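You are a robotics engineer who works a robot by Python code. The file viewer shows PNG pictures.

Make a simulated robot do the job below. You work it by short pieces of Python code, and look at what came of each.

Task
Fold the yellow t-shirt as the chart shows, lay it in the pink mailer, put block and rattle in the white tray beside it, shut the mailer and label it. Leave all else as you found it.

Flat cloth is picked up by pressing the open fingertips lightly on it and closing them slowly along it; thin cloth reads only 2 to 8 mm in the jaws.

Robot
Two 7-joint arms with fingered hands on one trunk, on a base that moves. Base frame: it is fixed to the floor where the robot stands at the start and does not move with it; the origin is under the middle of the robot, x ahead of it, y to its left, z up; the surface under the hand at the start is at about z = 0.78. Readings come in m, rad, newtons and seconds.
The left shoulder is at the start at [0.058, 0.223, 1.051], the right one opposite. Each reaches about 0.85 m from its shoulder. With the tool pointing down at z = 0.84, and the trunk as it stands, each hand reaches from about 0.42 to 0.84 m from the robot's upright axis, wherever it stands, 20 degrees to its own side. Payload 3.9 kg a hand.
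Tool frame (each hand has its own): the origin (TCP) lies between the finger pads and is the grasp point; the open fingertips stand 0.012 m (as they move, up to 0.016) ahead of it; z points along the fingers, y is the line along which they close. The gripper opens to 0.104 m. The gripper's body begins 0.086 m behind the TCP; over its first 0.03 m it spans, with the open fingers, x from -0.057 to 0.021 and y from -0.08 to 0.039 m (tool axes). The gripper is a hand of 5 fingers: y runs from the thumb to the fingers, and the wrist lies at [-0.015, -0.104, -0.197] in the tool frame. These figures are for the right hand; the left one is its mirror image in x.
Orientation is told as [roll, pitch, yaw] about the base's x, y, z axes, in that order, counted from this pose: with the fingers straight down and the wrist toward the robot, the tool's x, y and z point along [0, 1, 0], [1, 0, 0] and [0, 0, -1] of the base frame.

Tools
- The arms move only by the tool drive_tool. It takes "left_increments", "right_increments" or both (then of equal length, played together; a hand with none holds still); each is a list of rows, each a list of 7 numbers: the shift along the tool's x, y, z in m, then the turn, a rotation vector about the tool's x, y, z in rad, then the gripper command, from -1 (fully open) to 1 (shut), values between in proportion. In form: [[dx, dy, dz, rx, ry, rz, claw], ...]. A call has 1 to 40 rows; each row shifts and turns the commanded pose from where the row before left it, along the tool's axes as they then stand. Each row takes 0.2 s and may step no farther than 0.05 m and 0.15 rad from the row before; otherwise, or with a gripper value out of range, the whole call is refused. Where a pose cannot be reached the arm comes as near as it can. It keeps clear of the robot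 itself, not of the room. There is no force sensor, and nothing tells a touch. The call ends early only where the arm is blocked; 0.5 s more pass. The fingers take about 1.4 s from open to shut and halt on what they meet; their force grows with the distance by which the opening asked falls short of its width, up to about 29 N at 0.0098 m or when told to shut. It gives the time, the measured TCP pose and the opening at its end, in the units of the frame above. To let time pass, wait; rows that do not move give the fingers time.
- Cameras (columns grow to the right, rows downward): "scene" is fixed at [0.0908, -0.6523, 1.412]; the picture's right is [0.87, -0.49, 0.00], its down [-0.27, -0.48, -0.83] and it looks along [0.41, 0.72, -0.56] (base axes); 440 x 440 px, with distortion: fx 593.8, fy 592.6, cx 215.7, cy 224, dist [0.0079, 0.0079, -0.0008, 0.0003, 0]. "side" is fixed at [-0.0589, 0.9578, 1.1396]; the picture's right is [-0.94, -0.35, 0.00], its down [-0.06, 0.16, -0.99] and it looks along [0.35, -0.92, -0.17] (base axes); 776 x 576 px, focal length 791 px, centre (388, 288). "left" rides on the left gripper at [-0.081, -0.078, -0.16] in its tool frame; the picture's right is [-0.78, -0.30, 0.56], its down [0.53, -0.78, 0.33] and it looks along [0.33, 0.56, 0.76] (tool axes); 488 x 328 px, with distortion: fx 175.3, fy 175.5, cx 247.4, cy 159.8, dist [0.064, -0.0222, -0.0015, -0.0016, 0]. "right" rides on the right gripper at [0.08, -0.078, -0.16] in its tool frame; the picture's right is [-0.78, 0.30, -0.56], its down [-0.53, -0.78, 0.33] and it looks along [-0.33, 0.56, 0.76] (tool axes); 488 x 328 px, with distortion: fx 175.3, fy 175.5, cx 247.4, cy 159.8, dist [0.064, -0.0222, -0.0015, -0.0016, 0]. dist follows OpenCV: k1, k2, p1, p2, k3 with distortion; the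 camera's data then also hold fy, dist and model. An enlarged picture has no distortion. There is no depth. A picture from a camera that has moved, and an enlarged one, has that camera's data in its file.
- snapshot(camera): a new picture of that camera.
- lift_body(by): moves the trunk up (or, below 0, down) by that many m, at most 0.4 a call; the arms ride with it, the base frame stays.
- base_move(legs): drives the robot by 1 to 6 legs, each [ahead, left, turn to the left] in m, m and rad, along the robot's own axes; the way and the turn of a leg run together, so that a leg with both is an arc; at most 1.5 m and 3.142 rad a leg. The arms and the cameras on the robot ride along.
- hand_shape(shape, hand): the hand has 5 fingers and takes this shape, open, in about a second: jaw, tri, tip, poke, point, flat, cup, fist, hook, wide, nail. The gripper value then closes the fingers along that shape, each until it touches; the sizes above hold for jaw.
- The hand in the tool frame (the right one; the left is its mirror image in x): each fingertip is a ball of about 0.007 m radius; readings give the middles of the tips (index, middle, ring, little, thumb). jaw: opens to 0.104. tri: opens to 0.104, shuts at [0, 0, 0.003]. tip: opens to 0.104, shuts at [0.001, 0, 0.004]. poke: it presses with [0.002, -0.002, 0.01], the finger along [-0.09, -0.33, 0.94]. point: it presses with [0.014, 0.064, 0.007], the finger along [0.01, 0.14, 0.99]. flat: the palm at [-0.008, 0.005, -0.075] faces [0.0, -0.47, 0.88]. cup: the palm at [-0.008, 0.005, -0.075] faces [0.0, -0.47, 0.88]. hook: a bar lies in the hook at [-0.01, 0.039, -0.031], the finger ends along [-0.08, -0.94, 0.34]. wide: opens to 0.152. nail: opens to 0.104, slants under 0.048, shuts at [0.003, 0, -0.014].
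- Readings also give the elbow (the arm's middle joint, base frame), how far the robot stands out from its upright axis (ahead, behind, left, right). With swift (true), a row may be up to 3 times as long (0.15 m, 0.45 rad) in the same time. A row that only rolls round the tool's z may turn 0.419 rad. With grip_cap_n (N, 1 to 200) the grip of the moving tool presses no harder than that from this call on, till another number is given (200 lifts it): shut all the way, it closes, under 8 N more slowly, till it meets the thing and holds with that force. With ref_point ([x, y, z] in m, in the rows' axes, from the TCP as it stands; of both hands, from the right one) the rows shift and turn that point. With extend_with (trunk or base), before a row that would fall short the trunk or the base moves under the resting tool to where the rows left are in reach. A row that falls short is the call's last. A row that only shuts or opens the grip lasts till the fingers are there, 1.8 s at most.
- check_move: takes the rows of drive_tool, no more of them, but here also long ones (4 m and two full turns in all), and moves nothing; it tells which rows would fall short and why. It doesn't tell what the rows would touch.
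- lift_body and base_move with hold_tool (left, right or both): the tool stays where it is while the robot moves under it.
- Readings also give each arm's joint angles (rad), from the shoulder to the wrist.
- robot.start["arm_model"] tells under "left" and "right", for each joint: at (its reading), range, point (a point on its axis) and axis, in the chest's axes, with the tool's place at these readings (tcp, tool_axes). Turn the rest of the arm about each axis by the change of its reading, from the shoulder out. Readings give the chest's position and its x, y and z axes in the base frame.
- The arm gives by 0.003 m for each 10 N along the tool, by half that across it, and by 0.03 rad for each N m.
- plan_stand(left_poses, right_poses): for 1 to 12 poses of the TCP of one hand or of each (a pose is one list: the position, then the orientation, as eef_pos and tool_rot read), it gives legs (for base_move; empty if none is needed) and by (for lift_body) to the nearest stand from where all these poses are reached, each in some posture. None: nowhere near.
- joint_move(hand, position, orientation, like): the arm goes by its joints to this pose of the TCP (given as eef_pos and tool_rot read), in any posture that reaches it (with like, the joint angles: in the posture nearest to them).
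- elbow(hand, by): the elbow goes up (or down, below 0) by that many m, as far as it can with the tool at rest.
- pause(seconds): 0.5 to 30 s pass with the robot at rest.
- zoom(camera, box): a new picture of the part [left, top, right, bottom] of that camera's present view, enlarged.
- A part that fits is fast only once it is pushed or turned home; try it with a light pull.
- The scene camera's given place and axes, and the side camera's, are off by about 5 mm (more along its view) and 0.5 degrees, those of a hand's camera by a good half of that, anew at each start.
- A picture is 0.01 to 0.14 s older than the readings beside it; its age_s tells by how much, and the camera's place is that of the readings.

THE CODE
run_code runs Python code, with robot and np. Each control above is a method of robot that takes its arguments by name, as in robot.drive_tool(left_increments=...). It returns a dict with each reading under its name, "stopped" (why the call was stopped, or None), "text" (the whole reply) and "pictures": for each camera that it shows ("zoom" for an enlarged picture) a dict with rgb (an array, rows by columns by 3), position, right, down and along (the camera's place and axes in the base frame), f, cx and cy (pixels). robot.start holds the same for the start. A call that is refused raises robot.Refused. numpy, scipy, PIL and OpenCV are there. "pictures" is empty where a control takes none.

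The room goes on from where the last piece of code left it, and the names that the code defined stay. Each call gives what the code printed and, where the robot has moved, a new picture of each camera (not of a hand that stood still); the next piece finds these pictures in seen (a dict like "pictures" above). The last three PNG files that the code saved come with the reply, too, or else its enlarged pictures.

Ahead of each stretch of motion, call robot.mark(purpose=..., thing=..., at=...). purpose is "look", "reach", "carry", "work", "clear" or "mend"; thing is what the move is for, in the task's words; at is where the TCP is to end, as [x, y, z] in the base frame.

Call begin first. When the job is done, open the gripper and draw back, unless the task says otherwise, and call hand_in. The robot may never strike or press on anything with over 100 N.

Request:
begin()

```text
The code runs in /workdir/runs/start0.
time_s: 0.0
left_eef_pos: [0.5716, 0.0505, 1.0012]
left_tool_rot: [0.002, 0.002, 0.0]
left_finger_gap: 0.1036
left_shape: jaw
left_fingertips: [[-0.0056, 0.0574, 0.0028], [0.0112, 0.0591, 0.005], [0.0283, 0.0595, 0.0009], [0.0427, 0.0573, -0.0189], [0.0001, -0.0593, 0.0019]]
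left_joint angles: [1.508, 0.178, -0.74, 1.632, 0.628, -2.011, 0.84]
left_elbow: [0.377, 0.268, 0.991]
right_eef_pos: [0.4257, -0.3489, 1.0009]
right_tool_rot: [0.002, 0.002, 0.0]
right_finger_gap: 0.1036
right_shape: jaw
right_fingertips: [[0.0058, 0.0586, 0.0034], [-0.0112, 0.0592, 0.0042], [-0.0287, 0.0592, -0.0001], [-0.0431, 0.0566, -0.0188], [-0.0003, -0.0594, 0.0016]]
right_joint angles: [1.052, 1.033, -0.075, 2.164, 1.215, -2.007, 0.6]
right_elbow: [0.201, -0.504, 0.959]
trunk travel left (down, up): [-0.175, 0.216]
robot x, y, heading: [-0.002, 0.0027, 0.004]
stands out: [0.65, 0.42, 0.34, 0.58]
chest position: [0.0204, -0.0016, 1.0567]
chest axes: [[0.9857, 0.0003, -0.1685], [0.0, 1.0, 0.0015], [0.1685, -0.0015, 0.9857]]
at 0 s; pictures: scene, right, left, side
```

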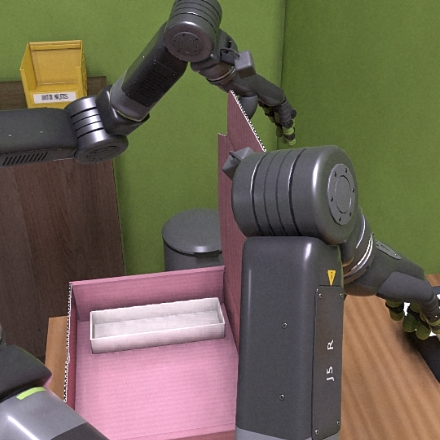

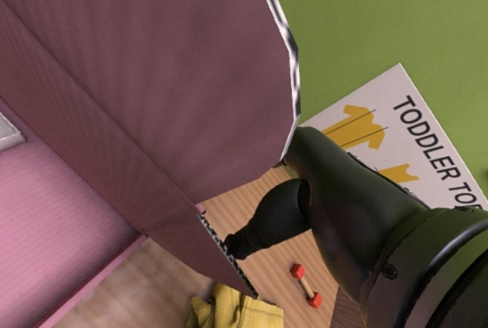

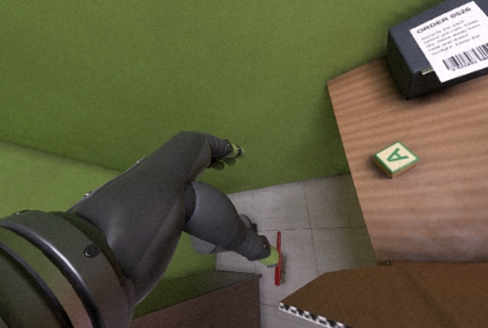

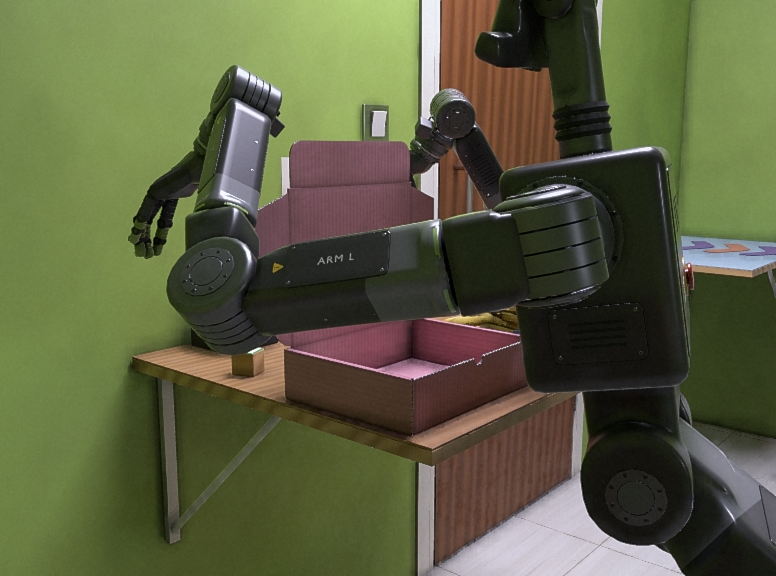

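```python
import numpy as np, json
from PIL import Image
print(robot.start.keys())
for k,v in robot.start['pictures'].items():
    print(k,{a:(b if a!='rgb' else b.shape) for a,b in v.items()})
print(robot.start['arm_model'])
print(robot.start['text'])
z=robot.zoom(camera='right',box=[290,50,488,230])
Image.fromarray(z['pictures']['zoom']['rgb']).save('a.png')
z=robot.zoom(camera='left',box=[330,0,488,200])
Image.fromarray(z['pictures']['zoom']['rgb']).save('b.png')
z=robot.zoom(camera='side',box=[220,120,580,480])
Image.fromarray(z['pictures']['zoom']['rgb']).save('c.png')
print({a:(b if a!='rgb' else b.shape) for a,b in z['pictures']['zoom'].items()})
```

```text
dict_keys(['stopped', 'text', 'time_s', 'left_eef_pos', 'left_tool_rot', 'left_finger_gap', 'left_shape', 'left_fingertips', 'left_joint angles', 'left_elbow', 'right_eef_pos', 'right_tool_rot', 'right_finger_gap', 'right_shape', 'right_fingertips', 'right_joint angles', 'right_elbow', 'trunk travel left (down, up)', 'robot x, y, heading', 'stands out', 'chest position', 'chest axes', 'pictures', 'arm_model'])
scene {'position': array([ 0.0908, -0.6523,  1.412 ]), 'right': array([ 0.8699, -0.4932,  0.    ]), 'down': array([-0.2748, -0.4848, -0.8303]), 'along': array([ 0.4095,  0.7223, -0.5572]), 'f': 593.8, 'cx': 215.7, 'cy': 224.0, 'fy': 592.6, 'dist': array([ 0.0079,  0.0079, -0.0008,  0.0003,  0.    ]), 'model': 'radial', 'age_s': 0.128, 'rgb': (440, 440, 3)}
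right {'position': array([ 0.3476, -0.2687,  1.1623]), 'right': array([ 0.2969, -0.7764,  0.5559]), 'down': array([-0.7764, -0.5352, -0.3328]), 'along': array([ 0.5559, -0.3328, -0.7617]), 'f': 175.3, 'cx': 247.4, 'cy': 159.8, 'fy': 175.5, 'dist': array([ 0.064 , -0.0222, -0.0015, -0.0016,  0.    ]), 'model': 'radial', 'age_s': 0.13, 'rgb': (328, 488, 3)}
left {'position': array([ 0.4926, -0.0299,  1.1605]), 'right': array([-0.2954, -0.7759, -0.5574]), 'down': array([-0.7778,  0.534 , -0.3313]), 'along': array([ 0.5548,  0.3357, -0.7613]), 'f': 175.3, 'cx': 247.4, 'cy': 159.8, 'fy': 175.5, 'dist': array([ 0.064 , -0.0222, -0.0015, -0.0016,  0.    ]), 'model': 'radial', 'age_s': 0.134, 'rgb': (328, 488, 3)}
side {'position': array([-0.0589,  0.9578,  1.1396]), 'right': array([-0.9357, -0.3528,  0.    ]), 'down': array([-0.0605,  0.1605, -0.9852]), 'along': array([ 0.3476, -0.9218, -0.1715]), 'f': 791.3, 'cx': 388.0, 'cy': 288.0, 'age_s': 0.11, 'rgb': (576, 776, 3)}
{'left': {'at': [1.50727, 0.1782, -0.73985, 1.63241, 0.62797, -2.01132, 0.8395], 'range': [[-1.15192, 2.96706], [-0.40143, 2.56563], [-2.56563, 2.56563], [0.03491, 2.51327], [-2.86234, 2.86234], [-2.00713, 2.00713], [-3.00197, 3.00197]], 'point': [[0.0379, 0.1552, 0.0001], [0.0379, 0.2247, 0.0], [0.1344, 0.2421, -0.0059], [0.363, 0.2694, -0.0053], [0.3928, 0.2071, 0.0654], [0.4142, 0.0689, 0.2161], [0.4542, 0.0688, 0.1784]], 'axis': [[-0.0003, -1.0, 0.0015], [0.0615, 0.0015, 0.9981], [-0.9823, -0.1769, 0.0608], [0.089, -0.728, -0.6798], [-0.1038, 0.672, -0.7332], [-0.51, -0.6689, -0.5409], [-0.7281, 0.0009, 0.6854]], 'slides': [False, False, False, False, False, False, False], 'tcp': [0.5505, 0.0536, 0.0394], 'tool_axes': [[-0.0003, 1.0, -0.0016], [0.9856, 0.0006, 0.169], [0.169, -0.0015, -0.9856]]}, 'right': {'at':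 [1.05296, 1.03306, -0.07557, 2.16491, 1.21527, -2.00643, 0.60057], 'range': [[-1.15192, 2.96706], [-0.40143, 2.56563], [-2.56563, 2.56563], [0.03491, 2.51327], [-2.86234, 2.86234], [-2.00713, 2.00713], [-3.00197, 3.00197]], 'point': [[0.0378, -0.1519, 0.0006], [0.0378, -0.2214, 0.0007], [0.0815, -0.3059, -0.024], [0.1946, -0.5022, -0.0649], [0.228, -0.4662, 0.0208], [0.2701, -0.3605, 0.1921], [0.3102, -0.3606, 0.1544]], 'axis': [[-0.0003, -1.0, 0.0015], [-0.4933, -0.0012, -0.8698], [0.4453, -0.8594, -0.2514], [-0.7078, -0.5098, 0.4889], [0.205, 0.5141, 0.8329], [0.3873, -0.8241, 0.4133], [0.7284, -0.0012, -0.6851]], 'slides': [False, False, False, False, False, False, False], 'tcp': [0.4065, -0.3458, 0.0154], 'tool_axes': [[-0.0002, 1.0, -0.002], [0.9855, 0.0005, 0.1694], [0.1694, -0.002, -0.9855]]}}
time_s: 0.0
left_eef_pos: [0.5716, 0.0505, 1.0012]
left_tool_rot: [0.002, 0.002, 0.0]
left_finger_gap: 0.1036
left_shape: jaw
left_fingertips: [[-0.0056, 0.0574, 0.0028], [0.0112, 0.0591, 0.005], [0.0283, 0.0595, 0.0009], [0.0427, 0.0573, -0.0189], [0.0001, -0.0593, 0.0019]]
left_joint angles: [1.508, 0.178, -0.74, 1.632, 0.628, -2.011, 0.84]
left_elbow: [0.377, 0.268, 0.991]
right_eef_pos: [0.4257, -0.3489, 1.0009]
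right_tool_rot: [0.002, 0.002, 0.0]
right_finger_gap: 0.1036
right_shape: jaw
right_fingertips: [[0.0058, 0.0586, 0.0034], [-0.0112, 0.0592, 0.0042], [-0.0287, 0.0592, -0.0001], [-0.0431, 0.0566, -0.0188], [-0.0003, -0.0594, 0.0016]]
right_joint angles: [1.052, 1.033, -0.075, 2.164, 1.215, -2.007, 0.6]
right_elbow: [0.201, -0.504, 0.959]
trunk travel left (down, up): [-0.175, 0.216]
robot x, y, heading: [-0.002, 0.0027, 0.004]
stands out: [0.65, 0.42, 0.34, 0.58]
chest position: [0.0204, -0.0016, 1.0567]
chest axes: [[0.9857, 0.0003, -0.1685], [0.0, 1.0, 0.0015], [0.1685, -0.0015, 0.9857]]
{'position': array([-0.0589,  0.9578,  1.1396]), 'right': array([-0.9357, -0.3528,  0.    ]), 'down': array([-0.0605,  0.1605, -0.9852]), 'along': array([ 0.3476, -0.9218, -0.1715]), 'f': 1266.0, 'cx': 368.8, 'cy': 268.8, 'age_s': 0.11, 'rgb': (576, 776, 3)}
at 0 s; pictures: a.png, b.png, c.png
```

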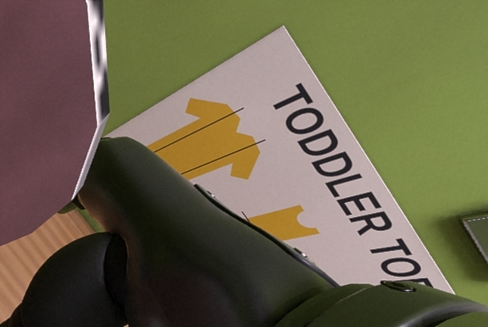

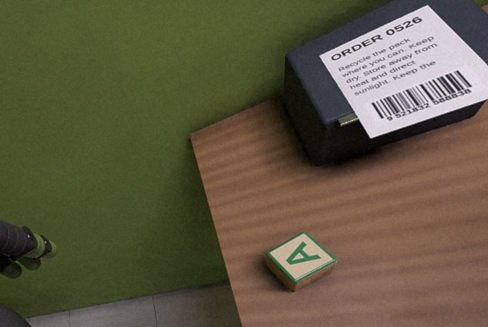

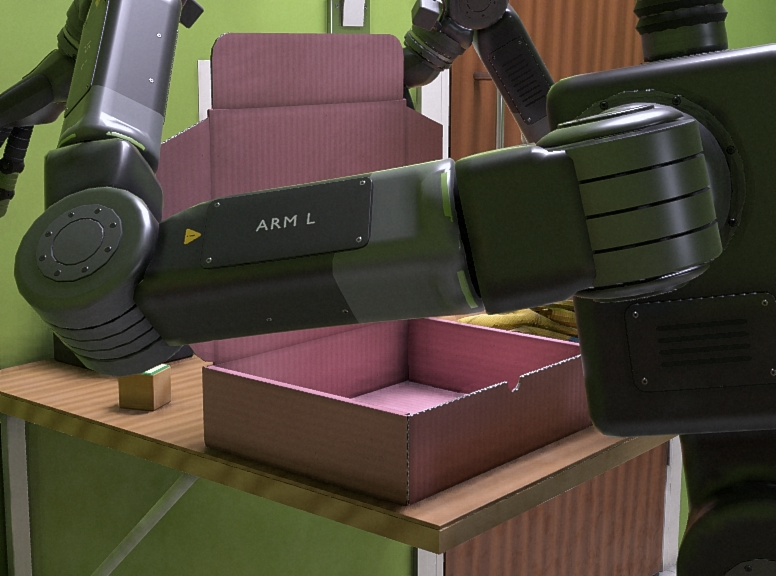

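```python
import cv2
from scipy.spatial.transform import Rotation as Rot
np.set_printoptions(precision=4,suppress=True)
def camR(p): return np.array([p['right'],p['down'],p['along']],float)
def Kof(p): return np.array([[p['f'],0,p['cx']],[0,p.get('fy',p['f']),p['cy']],[0,0,1.]])
def Dof(p):
    d=p.get('dist',None)
    return np.zeros(5) if d is None else np.array(d,float)
def ray(p,u,v):
    n=cv2.undistortPoints(np.array([[[u,v]]],float),Kof(p),Dof(p))[0,0]
    d=camR(p).T@np.array([n[0],n[1],1.]); return np.array(p['position'],float),d/np.linalg.norm(d)
def hit(p,u,v,z=0.78,ax=2):
    o,d=ray(p,u,v); return o+d*(z-o[ax])/d[ax]
def proj(p,X):
    X=np.atleast_2d(np.array(X,float)); c=(X-np.array(p['position']))@camR(p).T
    r,_=cv2.projectPoints(c,np.zeros(3),np.zeros(3),Kof(p),Dof(p)); return r[:,0,:]
def tri(*obs):
    A=np.zeros((3,3));b=np.zeros(3);rs=[]
    for p,u,v in obs:
        o,d=ray(p,u,v);M=np.eye(3)-np.outer(d,d);A+=M;b+=M@o;rs.append((o,M))
    X=np.linalg.solve(A,b); return X,[round(float(np.linalg.norm(M@(X-o))),4) for o,M in rs]
def save(p,name,s=2):
    im=Image.fromarray(p['rgb']); im.resize((im.width*s,im.height*s),Image.LANCZOS).save(name)
S0=robot.start['pictures']
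sc,sd,L0,R0=S0['scene'],S0['side'],S0['left'],S0['right']
save(sc,'a.png',2);save(R0,'b.png',2);save(L0,'c.png',2)
for n,uv in dict(corner=(433,450),left=(133,358),right=(577,391),boxc=(413,434),boxl=(286,398),boxr=(527,386),block=(249,376)).items():
    print(n,hit(sd,*uv))
print(hit(L0,328,82),hit(L0,395,158,0.81),hit(R0,305,285,0.79),hit(R0,230,310,0.79))
```

```text
corner [0.2128 0.0819 0.78  ]
left [ 0.8361 -0.146   0.78  ]
right [ 0.0805 -0.2241  0.78  ]
boxc [0.2535 0.0383 0.78  ]
boxl [ 0.4771 -0.0378  0.78  ]
boxr [ 0.1564 -0.2231  0.78  ]
block [ 0.5875 -0.1194  0.78  ]
[ 0.8249 -0.1374  0.78  ] [ 0.585  -0.1176  0.81  ] [ 0.3984 -0.7047  0.79  ] [ 0.3076 -0.5088  0.79  ]
at 0 s; pictures: a.png, b.png, c.png
```

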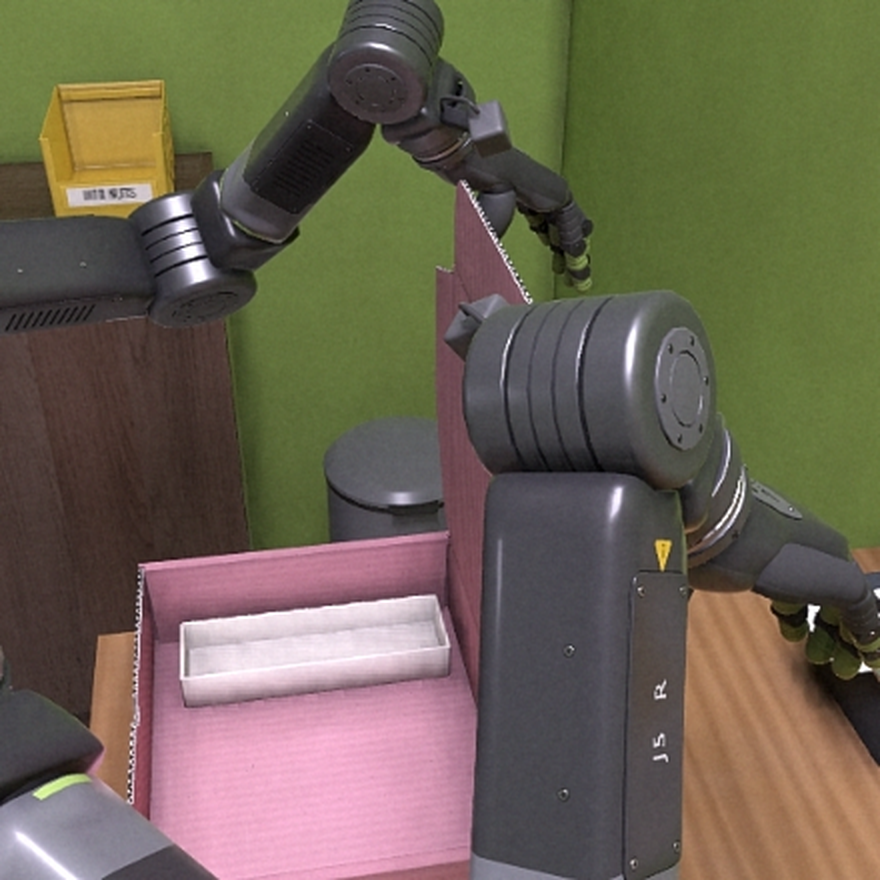

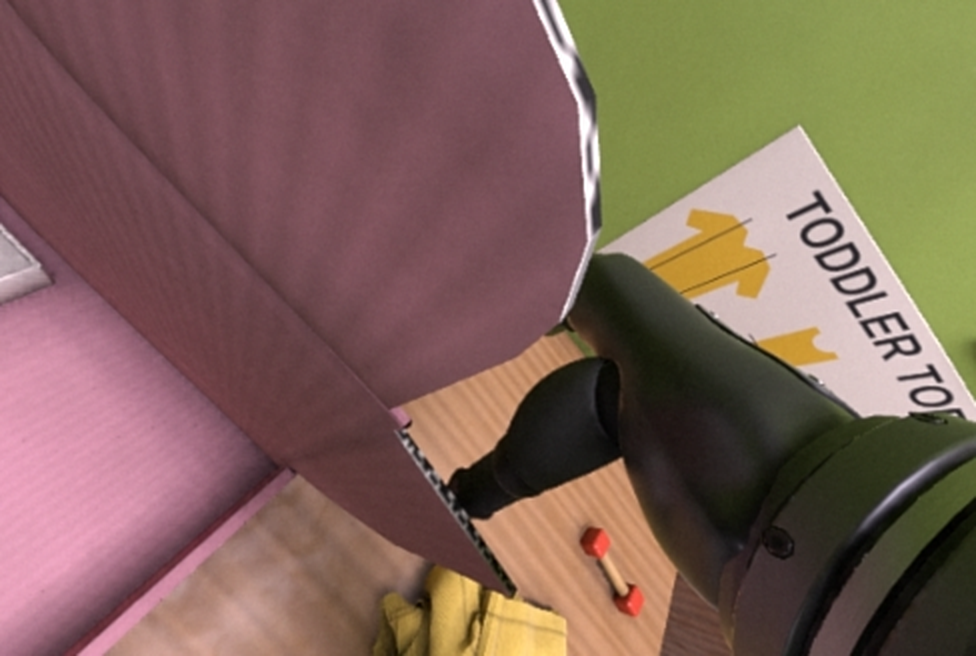

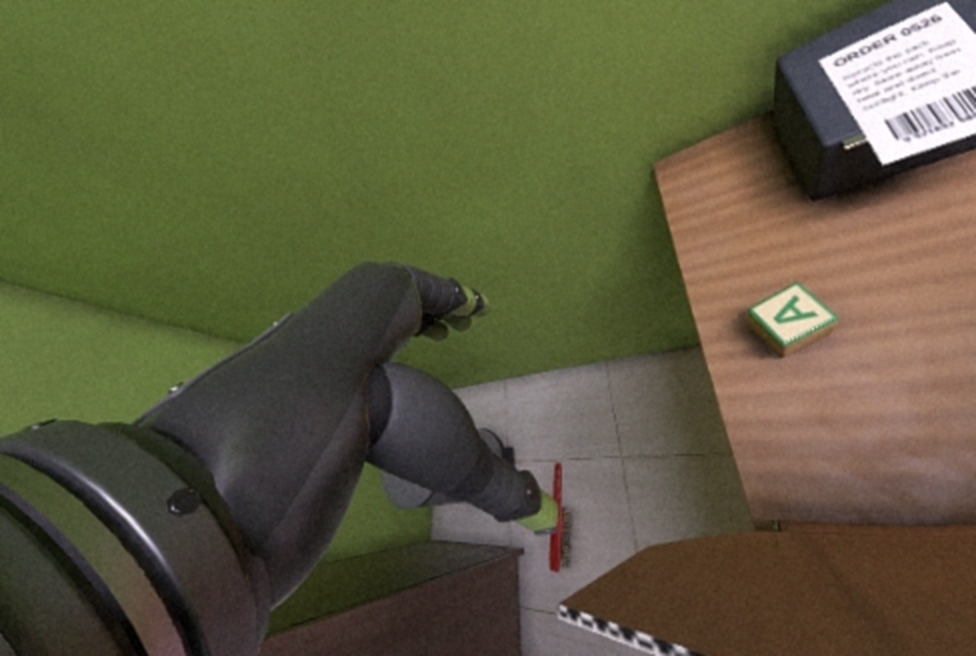

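```python
def zm(cam,box,name=None,s=1):
    p=robot.zoom(camera=cam,box=box)['pictures']['zoom']
    if name: save(p,name,s)
    return p
z1=zm('right',[160,220,360,328],'a.png',2)
z2=zm('side',[420,270,600,400],'b.png')
z3=zm('scene',[30,230,260,440],'c.png',2)
```

```text
at 0 s; pictures: a.png, b.png, c.png
```

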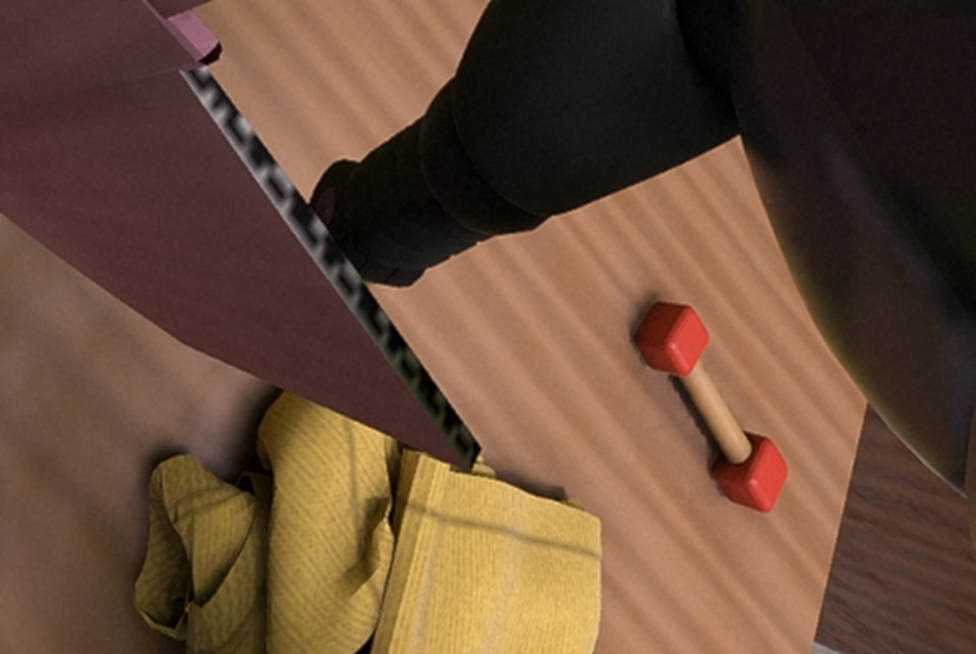

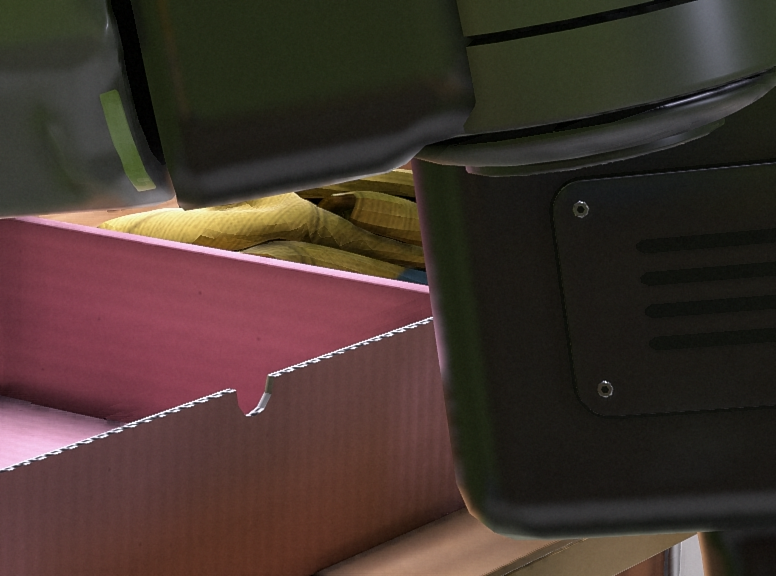

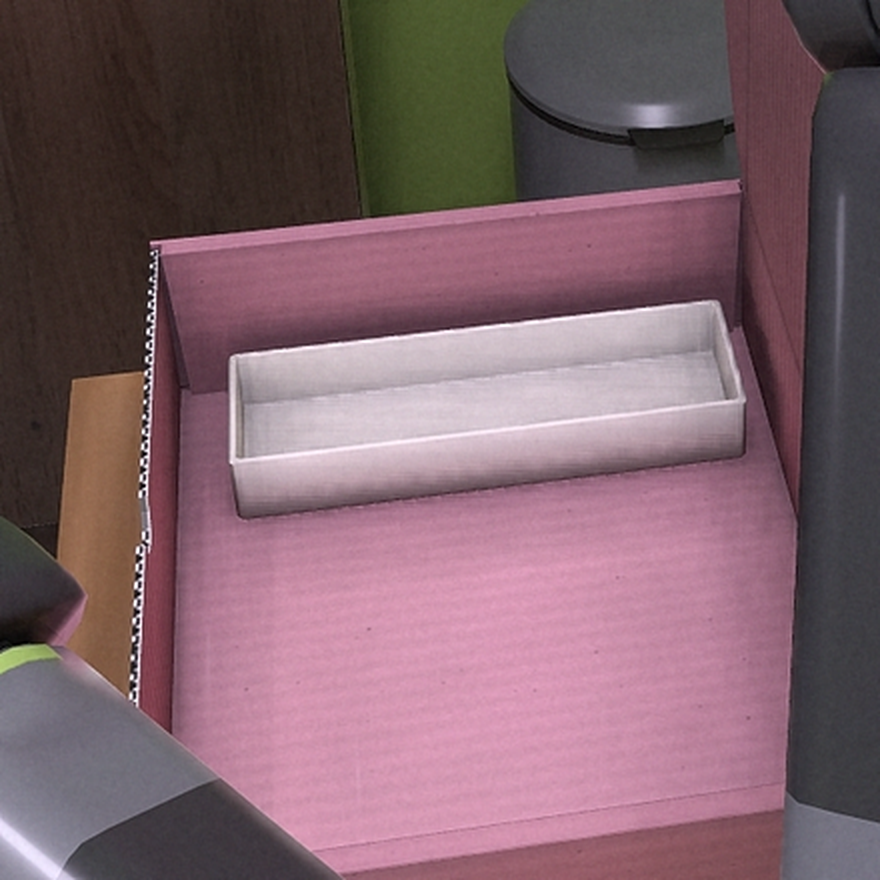

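```python
TH=np.radians(-19.8)
def mk(TH):
    return np.array([[np.cos(TH),np.sin(TH),0],[-np.sin(TH),np.cos(TH),0],[0,0,1]])
TT=mk(TH)
def T(X): return np.array(X,float)@TT.T   # base->table
def B(X): return np.array(X,float)@TT     # table->base
zs=zm('side',[220,120,580,480])
print('front-left top',tri((z3,152/2,243/2),(zs,408,414)))
print('back-left top',tri((z3,740/2,181/2),(zs,204,366)))
print('table corner',tri((z3,72/2,379/2),(zs,441,530)))
print('notch',tri((z3,143/2,497/2),(z2,235,390)),tri((z3,143/2,548/2),(z2,272,374)))
for X in [tri((z3,152/2,243/2),(zs,408,414)),tri((z3,740/2,181/2),(zs,204,366)),tri((z3,72/2,379/2),(zs,441,530)),tri((z3,143/2,497/2),(z2,235,390)),tri((z3,143/2,548/2),(z2,272,374))]: print(T(X[0]))
for uv in [(230,356),(716,300),(745,401),(231,461)]: print('tray top',T(hit(z3,uv[0]/2,uv[1]/2,0.81)))
for uv in [(240,517),(743,453),(182,392),(738,326),(400,842),(780,786),(780,808),(350,872)]: print('floor',T(hit(z3,uv[0]/2,uv[1]/2,0.783)))
print('lid top L',T(tri((sc,460/2,183/2),(zs,222,34))[0]),tri((sc,460/2,183/2),(zs,222,34))[1])
print('flap corner L',T(tri((sc,437/2,268/2),(zs,160,143))[0]),tri((sc,437/2,268/2),(zs,160,143))[1])
for uv in [(672,340),(752,475),(866,405),(815,645),(135,590),(280,392),(600,520),(598,650)]: print('R',T(hit(z1,uv[0]/2,uv[1]/2,0.79)))
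for uv in [(328,82),(395,158),(410,98),(388,55),(376,262)]: print('L',T(hit(L0,*uv)))
print('tcp',T(robot.start['left_eef_pos']),T(robot.start['right_eef_pos']),T(robot.start['left_elbow']),T(robot.start['right_elbow']), T(sc['position']),T(sd['position']))
```

```text
front-left top (array([0.245 , 0.0477, 0.8538]), [0.0067, 0.0067])
back-left top (array([ 0.4643, -0.0265,  0.8529]), [0.0081, 0.0081])
table corner (array([0.209 , 0.0764, 0.7746]), [0.0055, 0.0055])
notch (array([ 0.1992, -0.0816,  0.853 ]), [0.0056, 0.0056]) (array([ 0.1923, -0.1042,  0.8533]), [0.0059, 0.0059])
[0.2144 0.1279 0.8538]
[0.4458 0.1323 0.8529]
[0.1707 0.1427 0.7746]
[ 0.2151 -0.0093  0.853 ]
[ 0.2162 -0.0329  0.8533]
tray top [0.2342 0.101  0.81  ]
tray top [0.4264 0.1015 0.81  ]
tray top [0.4273 0.0423 0.81  ]
tray top [0.2348 0.0431 0.81  ]
floor [0.235 0.041 0.783]
floor [0.4267 0.0421 0.783 ]
floor [0.2121 0.1134 0.783 ]
floor [0.4379 0.1146 0.783 ]
floor [ 0.2858 -0.1117  0.783 ]
floor [ 0.4109 -0.1113  0.783 ]
floor [ 0.4092 -0.1197  0.783 ]
floor [ 0.2695 -0.1202  0.783 ]
lid top L [0.4445 0.1075 1.1455] [0.0072, 0.0072]
flap corner L [0.444  0.1801 1.0546] [0.0076, 0.0076]
R [ 0.6223 -0.492   0.79  ]
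R [ 0.6061 -0.5724  0.79  ]
R [ 0.692  -0.6439  0.79  ]
R [ 0.5705 -0.6459  0.79  ]
R [ 0.4049 -0.3173  0.79  ]
R [ 0.4766 -0.3217  0.79  ]
R [ 0.5338 -0.4906  0.79  ]
R [ 0.4962 -0.515   0.79  ]
L [0.8226 0.1501 0.78  ]
L [0.6002 0.0831 0.78  ]
L [0.7066 0.0327 0.78  ]
L [0.8228 0.0344 0.78  ]
L [0.4403 0.1525 0.78  ]
tcp [0.5207 0.2411 1.0012] [ 0.5187 -0.1841  1.0009] [0.2639 0.3799 0.991 ] [ 0.3598 -0.4061  0.959 ] [ 0.3064 -0.583   1.412 ] [-0.3799  0.8812  1.1396]
at 0 s; pictures: 008_zoom.png
```

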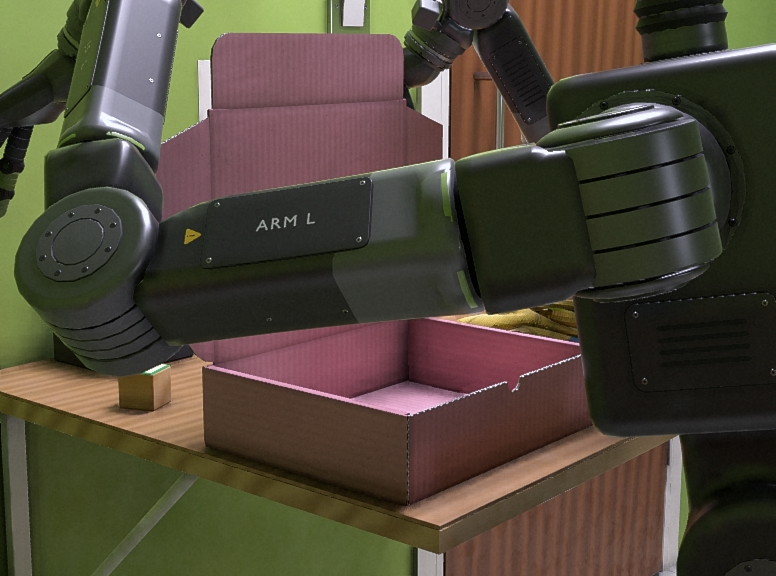

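```python
from scipy.optimize import least_squares
AM=robot.start['arm_model']
R_DOWN=np.array([[0,1,0],[1,0,0],[0,0,-1.]]).T
def rpy2R(r): return Rot.from_euler('xyz',r).as_matrix()@R_DOWN
def R2rpy(R): return Rot.from_matrix(R@R_DOWN.T).as_euler('xyz')
def rod(a,t):
    K=np.array([[0,-a[2],a[1]],[a[2],0,-a[0]],[-a[1],a[0],0]]); return np.eye(3)+np.sin(t)*K+(1-np.cos(t))*K@K
AMn={h:dict(at=np.array(AM[h]['at']),pt=np.array(AM[h]['point']),ax=np.array(AM[h]['axis'])/np.linalg.norm(AM[h]['axis'],axis=1)[:,None],tcp=np.array(AM[h]['tcp']),R=np.array(AM[h]['tool_axes']).T,rg=np.array(AM[h]['range'])) for h in AM}
def fk(h,q,chest=None):
    m=AMn[h];R=np.eye(3);t=np.zeros(3);pts=[];axs=[]
    for i in range(7):
        pts.append(R@m['pt'][i]+t);axs.append(R@m['ax'][i])
        Ri=rod(m['ax'][i],q[i]-m['at'][i]);ti=m['pt'][i]-Ri@m['pt'][i]
        t=R@ti+t;R=R@Ri
    p=R@m['tcp']+t;Rt=R@m['R'];pts=np.array(pts);axs=np.array(axs)
    if chest is not None:
        cp,cR=chest;p=cR@p+cp;Rt=cR@Rt;pts=pts@cR.T+cp;axs=axs@cR.T
    return p,Rt,pts,axs
def chest_of(r): return np.array(r['chest position']),np.array(r['chest axes']).T
st=robot.start
for h in ['left','right']:
    p,Rt,pts,_=fk(h,st[h+'_joint angles'],chest_of(st));print(p,R2rpy(Rt));print(T(pts))
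    print(np.linalg.norm(pts[3]-pts[1]),np.linalg.norm(pts[5]-pts[3]))
print('blue table',T(hit(sd,690,268,0.75)),T(hit(sd,745,277,0.75)),T(hit(sd,776,240,0.75)))
print('door',T(hit(sd,437,565,0)),T(hit(sd,577,477,0)),T(hit(sd,690,425,0)),T(hit(sd,776,440,0)))
print('floor L',T(hit(L0,260,276,0)),T(hit(L0,280,258,0)),T(hit(L0,260,305,0)))
for uv in [(400,63),(304,127),(488,210)]: print('chart',)
def hitU(p,u,v,U):
    o,d=ray(p,u,v);o=T(o);d=T(d);return o+d*(U-o[0])/d[0]
def hitV(p,u,v,V):
    o,d=ray(p,u,v);o=T(o);d=T(d);return o+d*(V-o[1])/d[1]
for uv in [(400,63),(304,127),(488,210)]: print('chart',hitU(R0,*uv,0.82))
za=zm('side',[560,180,776,576],'a.png')
zb=zm('left',[380,0,488,100],'b.png',2)
```

```text
[0.5698 0.052  1.0032] [-0.0004 -0.0011  0.0009]
[[ 0.0023  0.1641  1.0506]
 [-0.0212  0.2295  1.0507]
 [ 0.0614  0.2778  1.0287]
 [ 0.2643  0.3798  0.9909]
 [ 0.3243  0.3351  1.0555]
 [ 0.4149  0.2206  1.2003]
 [ 0.446   0.2318  1.1564]]
0.32820304912566756 0.303052154249389
[ 0.4237 -0.3476  1.0026] [-0.0003  0.0003 -0.0001]
[[ 0.1063 -0.1248  1.0507]
 [ 0.1299 -0.1902  1.0507]
 [ 0.1951 -0.2565  1.0188]
 [ 0.3599 -0.4057  0.959 ]
 [ 0.3924 -0.356   1.0379]
 [ 0.4232 -0.233   1.1999]
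 [ 0.4544 -0.2218  1.1559]]
0.32822765683701005 0.3030305850838562
blue table [ 0.5549 -1.7777  0.75  ] [ 0.3548 -1.6966  0.75  ] [ 0.5719 -2.8693  0.75  ]
door [ 0.8411 -0.7608  0.    ] [ 0.8275 -1.5653  0.    ] [ 0.7183 -2.3657  0.    ] [ 0.3936 -2.4126  0.    ]
floor L [0.2621 0.824  0.    ] [0.3658 0.6748 0.    ] [0.118  0.8316 0.    ]
chart
chart
chart
chart [ 0.82   -0.2071  1.1274]
chart [ 0.82   -0.2166  0.9321]
chart [ 0.82   -0.5274  1.123 ]
at 0 s; pictures: a.png, b.png
```

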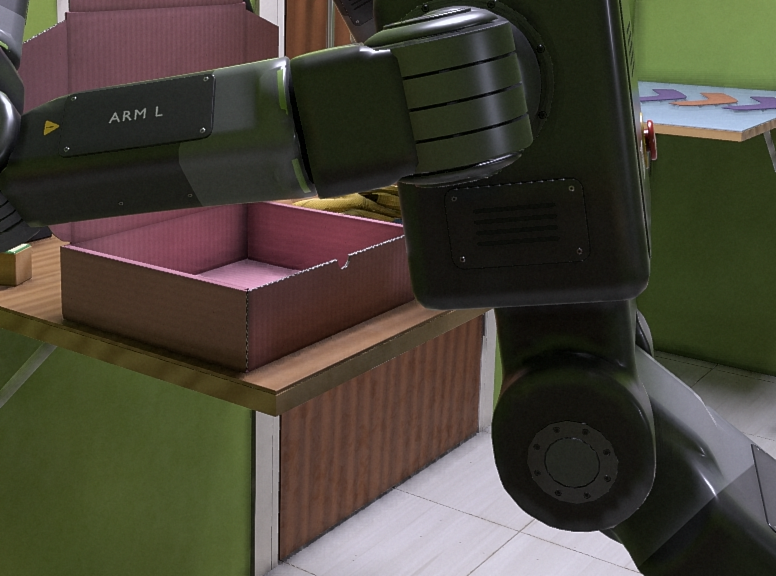

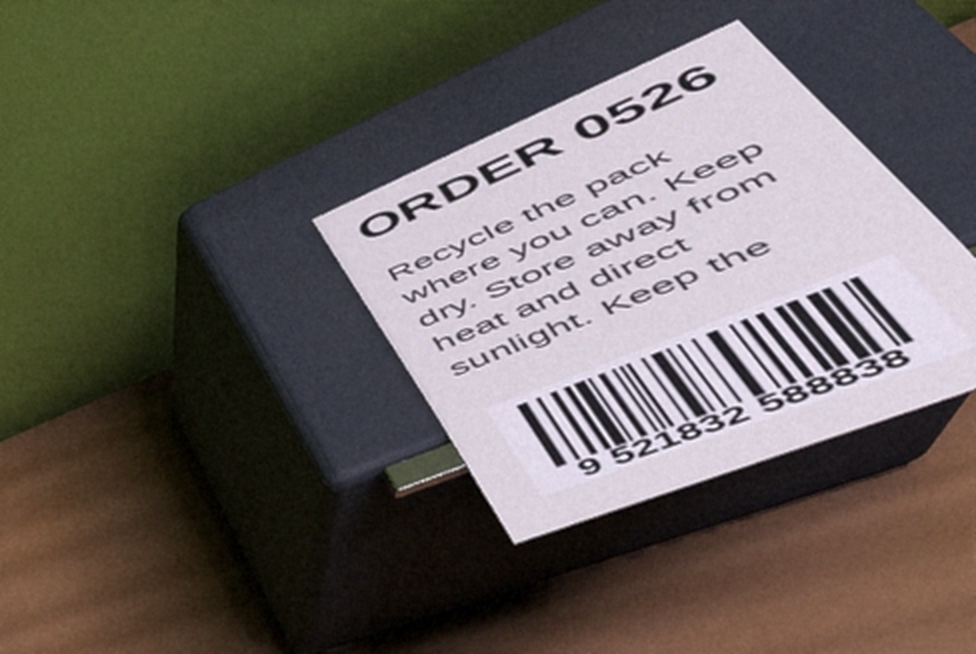

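```python
def ik(h,p,R,chest,q0,iters=60,margin=0.0):
    m=AMn[h];q=np.array(q0,float);lo=m['rg'][:,0]+margin;hi=m['rg'][:,1]-margin;q=np.clip(q,lo,hi)
    for it in range(iters):
        pp,Rt,pts,axs=fk(h,q,chest)
        e=np.r_[p-pp,0.3*Rot.from_matrix(R@Rt.T).as_rotvec()]
        if np.linalg.norm(e)<3e-4: break
        J=np.vstack([np.cross(axs,pp-pts).T,0.3*axs.T])
        free=np.ones(7,bool)
        for _ in range(3):
            Jf=J*free
            dq=Jf.T@np.linalg.solve(Jf@Jf.T+1e-4*np.eye(6),e)
            bad=((q<=lo+1e-6)&(dq<0))|((q>=hi-1e-6)&(dq>0))
            if not bad.any(): break
            free&=~bad
        s=np.abs(dq).max(); dq*=min(1,0.3/max(s,1e-9))
        q=np.clip(q+dq,lo,hi)
    return q,np.linalg.norm(e)
rng=np.random.default_rng(0)
def reach(h,p,R,chest,n=4):
    best=None
    for i in range(n):
        q0=np.array(st[h+'_joint angles'])+(0 if i==0 else rng.normal(0,0.6,7))
        q,e=ik(h,np.array(p),R,chest,q0,40)
        if best is None or e<best[1]: best=(q,e)
        if e<1e-3: break
    return best
cR=chest_of(st)[1]
import time;t0=time.time()
for dz in [0,0.1,0.2]:
  ch=(np.array([0.02,0,1.0567+dz]),cR)
  for yaw in [0,0.8,1.57]:
    for z in [0.79,1.0,1.2]:
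        s=''
        for x in np.arange(0.2,0.9,0.05):
            q,e=reach('right',[x,-0.12,z],rpy2R([0,0,yaw]),ch,2); s+='#' if e<1e-3 else '.'
        print(dz,yaw,z,s)
print(time.time()-t0)
```

```text
0 0 0.79 ....########..
0 0 1.0 ...#########..
0 0 1.2 ##########....
0 0.8 0.79 ...########...
0 0.8 1.0 ..#########...
0 0.8 1.2 #########.....
0 1.57 0.79 ..########....
0 1.57 1.0 .#########....
0 1.57 1.2 ########......
0.1 0 0.79 ...#########..
0.1 0 1.0 ....########..
0.1 0 1.2 ###########...
0.1 0.8 0.79 ..#########...
0.1 0.8 1.0 ...########...
0.1 0.8 1.2 ###########...
0.1 1.57 0.79 .#########....
0.1 1.57 1.0 ..########....
0.1 1.57 1.2 #########.....
0.2 0 0.79 ###########...
0.2 0 1.0 ....########..
0.2 0 1.2 ...#########..
0.2 0.8 0.79 ##########....
0.2 0.8 1.0 ...########...
0.2 0.8 1.2 ..#########...
0.2 1.57 0.79 #########.....
0.2 1.57 1.0 ..########....
0.2 1.57 1.2 .#########....
4.850414514541626
at 0 s; pictures: none, as the robot has not moved
```

```python
LAST={}
def upd(r):
    global LAST
    LAST=r
    if r.get('stopped'): print('STOPPED:',r['stopped'])
    return r
def show(r=None):
    r=r or LAST
    for h in ['left','right']:
        print(h,'T',T(r[h+'_eef_pos']),'rot',np.array(r[h+'_tool_rot']),'gap',r[h+'_finger_gap'],'elb',T(r[h+'_elbow']),'q',r[h+'_joint angles'])
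    x,y,a=r['robot x, y, heading'];print('base T',T([x,y,0])[:2],np.degrees(a-TH),'chest',T(r['chest position']),'trunk',r['trunk travel left (down, up)'],'t',r['time_s'])
def leg_to(U,V,head=0.0,r=None):
    r=r or LAST
    x,y,a=r['robot x, y, heading'];g=B([U,V,0])[:2]-[x,y]
    d=np.array([[np.cos(a),np.sin(a)],[-np.sin(a),np.cos(a)]])@g;th=TH+head-a
    if abs(th)>1e-4:
        M=np.array([[np.sin(th),-(1-np.cos(th))],[1-np.cos(th),np.sin(th)]])/th; d=np.linalg.solve(M,d)
    return [float(d[0]),float(d[1]),float(th)]
LAST=st
robot.mark(purpose='reach',thing='yellow t-shirt',at=B([0.42,-0.40,1.2]).tolist())
r=upd(robot.lift_body(by=0.2));show()
print(r['chest axes'],r['stands out'])
```

```text
left T [0.5212 0.2409 1.2004] rot [ 0.    -0.002  0.002] gap 0.1036 elb [0.2314 0.3288 1.183 ] q [1.279, 0.058, -0.595, 1.443, 0.405, -1.932, 0.628]
right T [ 0.5186 -0.1843  1.2004] rot [ 0.    -0.002  0.   ] gap 0.1036 elb [ 0.3216 -0.4209  1.184 ] q [0.981, 1.051, -0.293, 2.039, 1.155, -1.852, 0.569]
base T [-0.0028  0.0019] 20.02918311805233 chest [-0.0251 -0.0115  1.261 ] trunk [-0.375, 0.016] t 3.0
[[1.0, 0.0, -0.0031], [0.0, 1.0, 0.0018], [0.0031, -0.0018, 1.0]] [0.65, 0.31, 0.3, 0.59]
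at 3 s; pictures: scene, right, left, side
```

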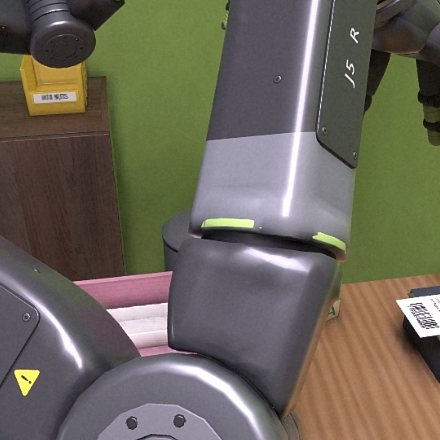

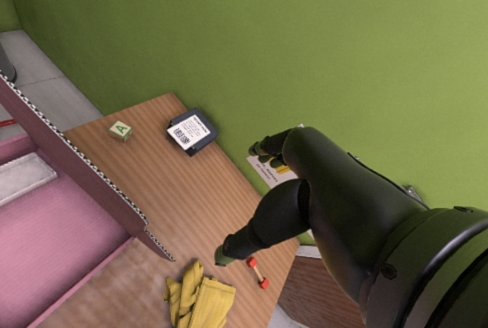

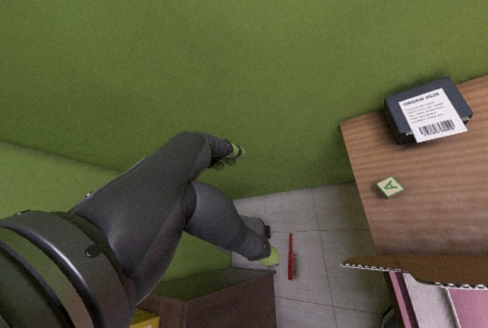

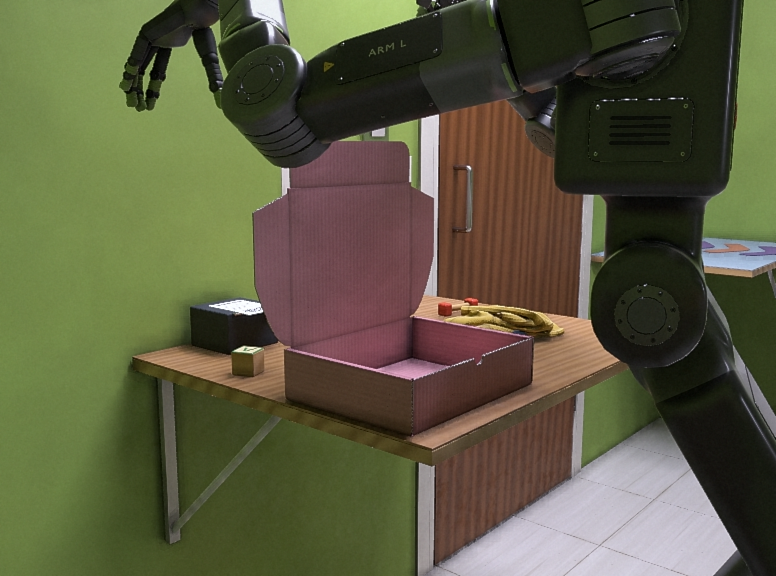

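```python
S1=dict(seen)
z1=zm('right',[140,230,290,328],'a.png',2)
z2=zm('side',[425,275,585,365],'b.png')
z3=zm('side',[170,120,570,450],'c.png')
zr1=z1;zs1=z2;zs_box=z3
zl1=zm('left',[330,50,488,210]);zr_lab=zm('right',[90,90,240,190])
```

```text
at 3 s; pictures: a.png, b.png, c.png
```

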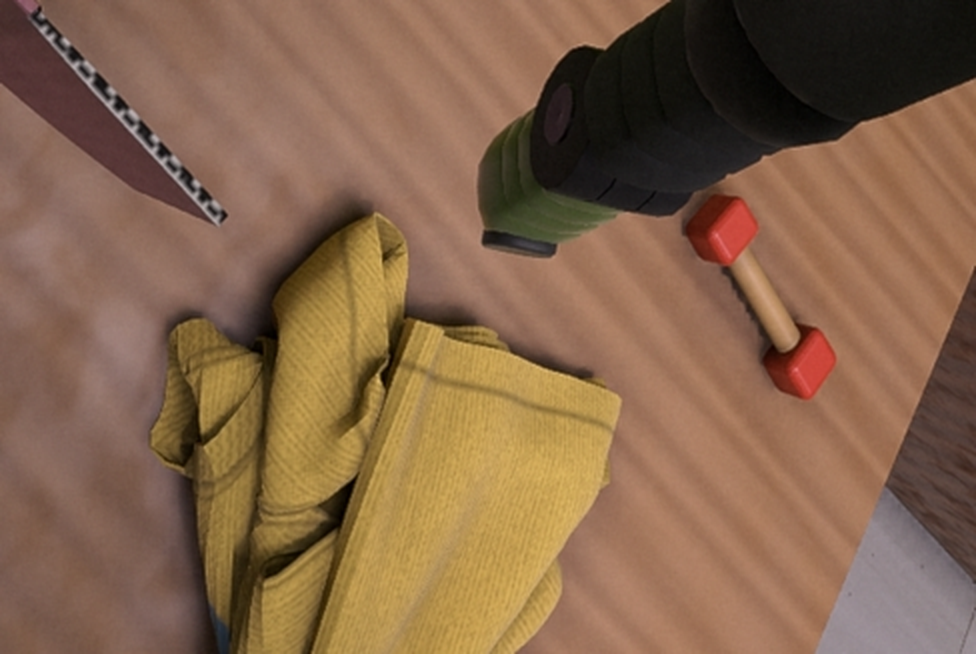

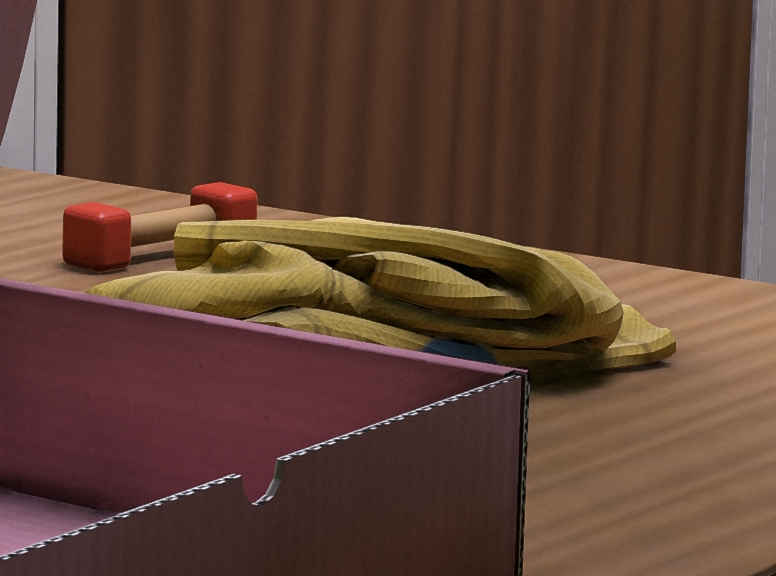

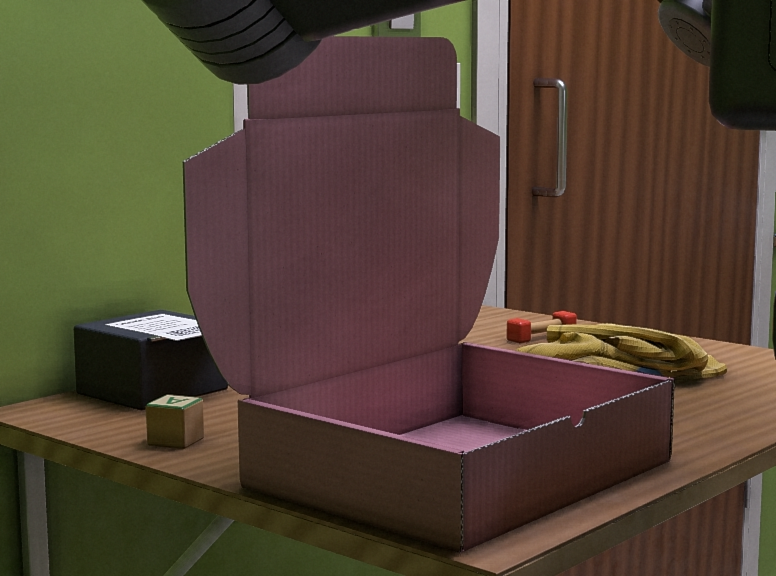

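```python
lg=leg_to(-0.07,-0.40);print(lg)
r=upd(robot.base_move(legs=[lg]));show()
```

```text
[-0.13675852582718453, -0.38601578097911965, -0.3495751918948773]
left T [ 0.5032 -0.3426  1.2016] rot [ 0.002 -0.002 -0.347] gap 0.1036 elb [ 0.2619 -0.1608  1.183 ] q [1.281, 0.056, -0.595, 1.443, 0.405, -1.934, 0.628]
right T [ 0.3565 -0.7414  1.2007] rot [ 0.    -0.003 -0.347] gap 0.1036 elb [ 0.0915 -0.8949  1.184 ] q [0.981, 1.051, -0.293, 2.037, 1.155, -1.852, 0.567]
base T [-0.0677 -0.3879] -0.024339711526479776 chest [-0.0963 -0.3933  1.261 ] trunk [-0.375, 0.016] t 6.2
at 6 s; pictures: scene, right, left, side
```

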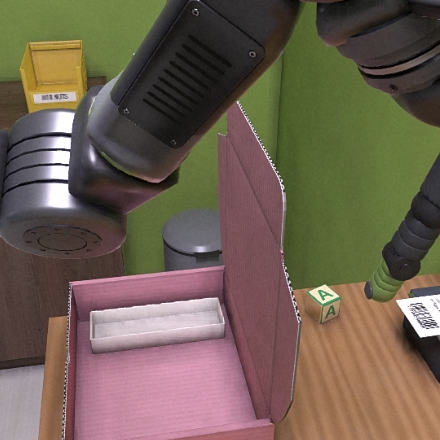

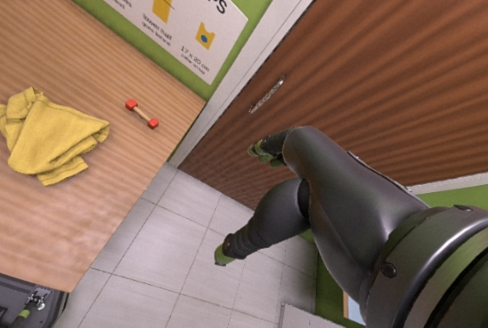

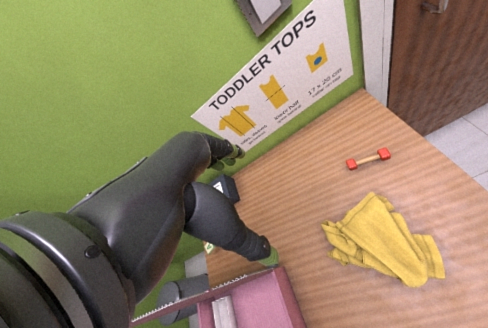

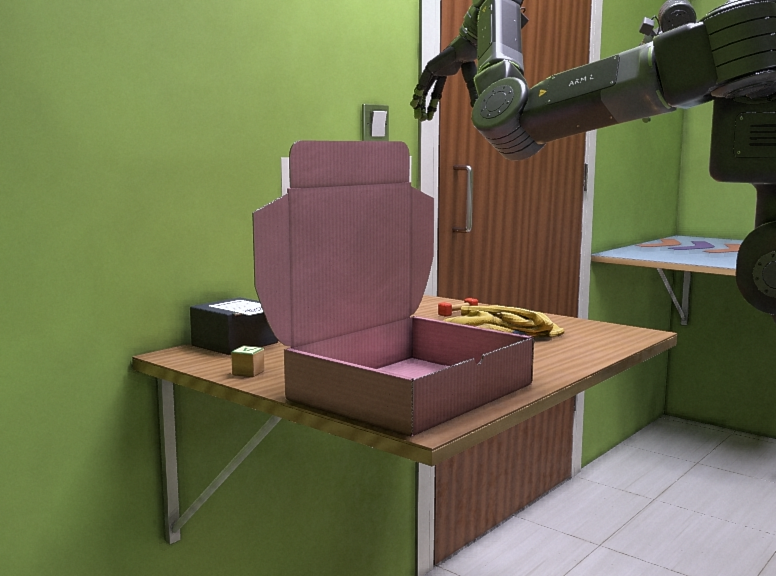

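```python
S2=dict(seen)
def ortho(p,z=0.78,Ur=(0.15,0.85),Vr=(-0.7,0.2),res=0.001,grid=0.05,name=None):
    Us=np.arange(Ur[1],Ur[0],-res);Vs=np.arange(Vr[1],Vr[0],-res)
    UU,VV=np.meshgrid(Us,Vs,indexing='ij');X=B(np.stack([UU.ravel(),VV.ravel(),np.full(UU.size,z)],1))
    im=sample(p,X,UU.shape)
    if grid:
        for u in np.arange(np.ceil(Ur[0]/grid)*grid,Ur[1],grid):
            y=int(round((Ur[1]-u)/res));cv2.putText(im,'%.2f'%u,(2,y-2),0,0.4,(255,255,255),1)
            for v in np.arange(np.ceil(Vr[0]/grid)*grid,Vr[1],grid):
                x=int(round((Vr[1]-v)/res));cv2.drawMarker(im,(x,y),(0,0,255),0,7,1)
        for v in np.arange(np.ceil(Vr[0]/grid)*grid,Vr[1],grid):
            x=int(round((Vr[1]-v)/res));cv2.putText(im,'%.2f'%v,(x-18,12),0,0.4,(255,255,255),1)
    if name: Image.fromarray(im).save(name)
    return im
def sample(p,X,shape):
    c=(X-np.array(p['position']))@camR(p).T
    zc=np.maximum(c[:,2],1e-3);x=c[:,0]/zc;y=c[:,1]/zc;r2=x*x+y*y;k1,k2,p1,p2,k3=Dof(p)
    rad=1+k1*r2+k2*r2**2
    xd=x*rad+2*p1*x*y+p2*(r2+2*x*x);yd=y*rad+p1*(r2+2*y*y)+2*p2*x*y
    K=Kof(p);u=K[0,0]*xd+K[0,2];v=K[1,1]*yd+K[1,2]
    bad=(c[:,2]<0.01)|(r2>3.2);u[bad]=-10;v[bad]=-10
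    return cv2.remap(np.ascontiguousarray(p['rgb']),u.reshape(shape).astype(np.float32),v.reshape(shape).astype(np.float32),cv2.INTER_CUBIC)
zc1=zm('left',[205,75,295,155]);zc2=zm('left',[270,25,360,115])
def wall(p,res=0.0004):
    Zs=np.arange(1.14,0.80,-res);Vs=np.arange(-0.18,-0.66,-res)
    ZZ,VV=np.meshgrid(Zs,Vs,indexing='ij');return sample(p,B(np.stack([np.full(ZZ.size,0.82),VV.ravel(),ZZ.ravel()],1)),ZZ.shape)
a=wall(zc1);b=wall(zc2);m=a.sum(2)==0;a[m]=b[m];Image.fromarray(a).save('a.png')
zc3=zm('right',[135,0,245,90]);Image.fromarray(wall(zc3)).save('b.png')
zsh=zm('left',[310,180,460,295]);ortho(zsh,0.795,(0.24,0.58),(-0.64,-0.26),0.0004,name='c.png')
```

```text
at 6 s; pictures: a.png, b.png, c.png
```

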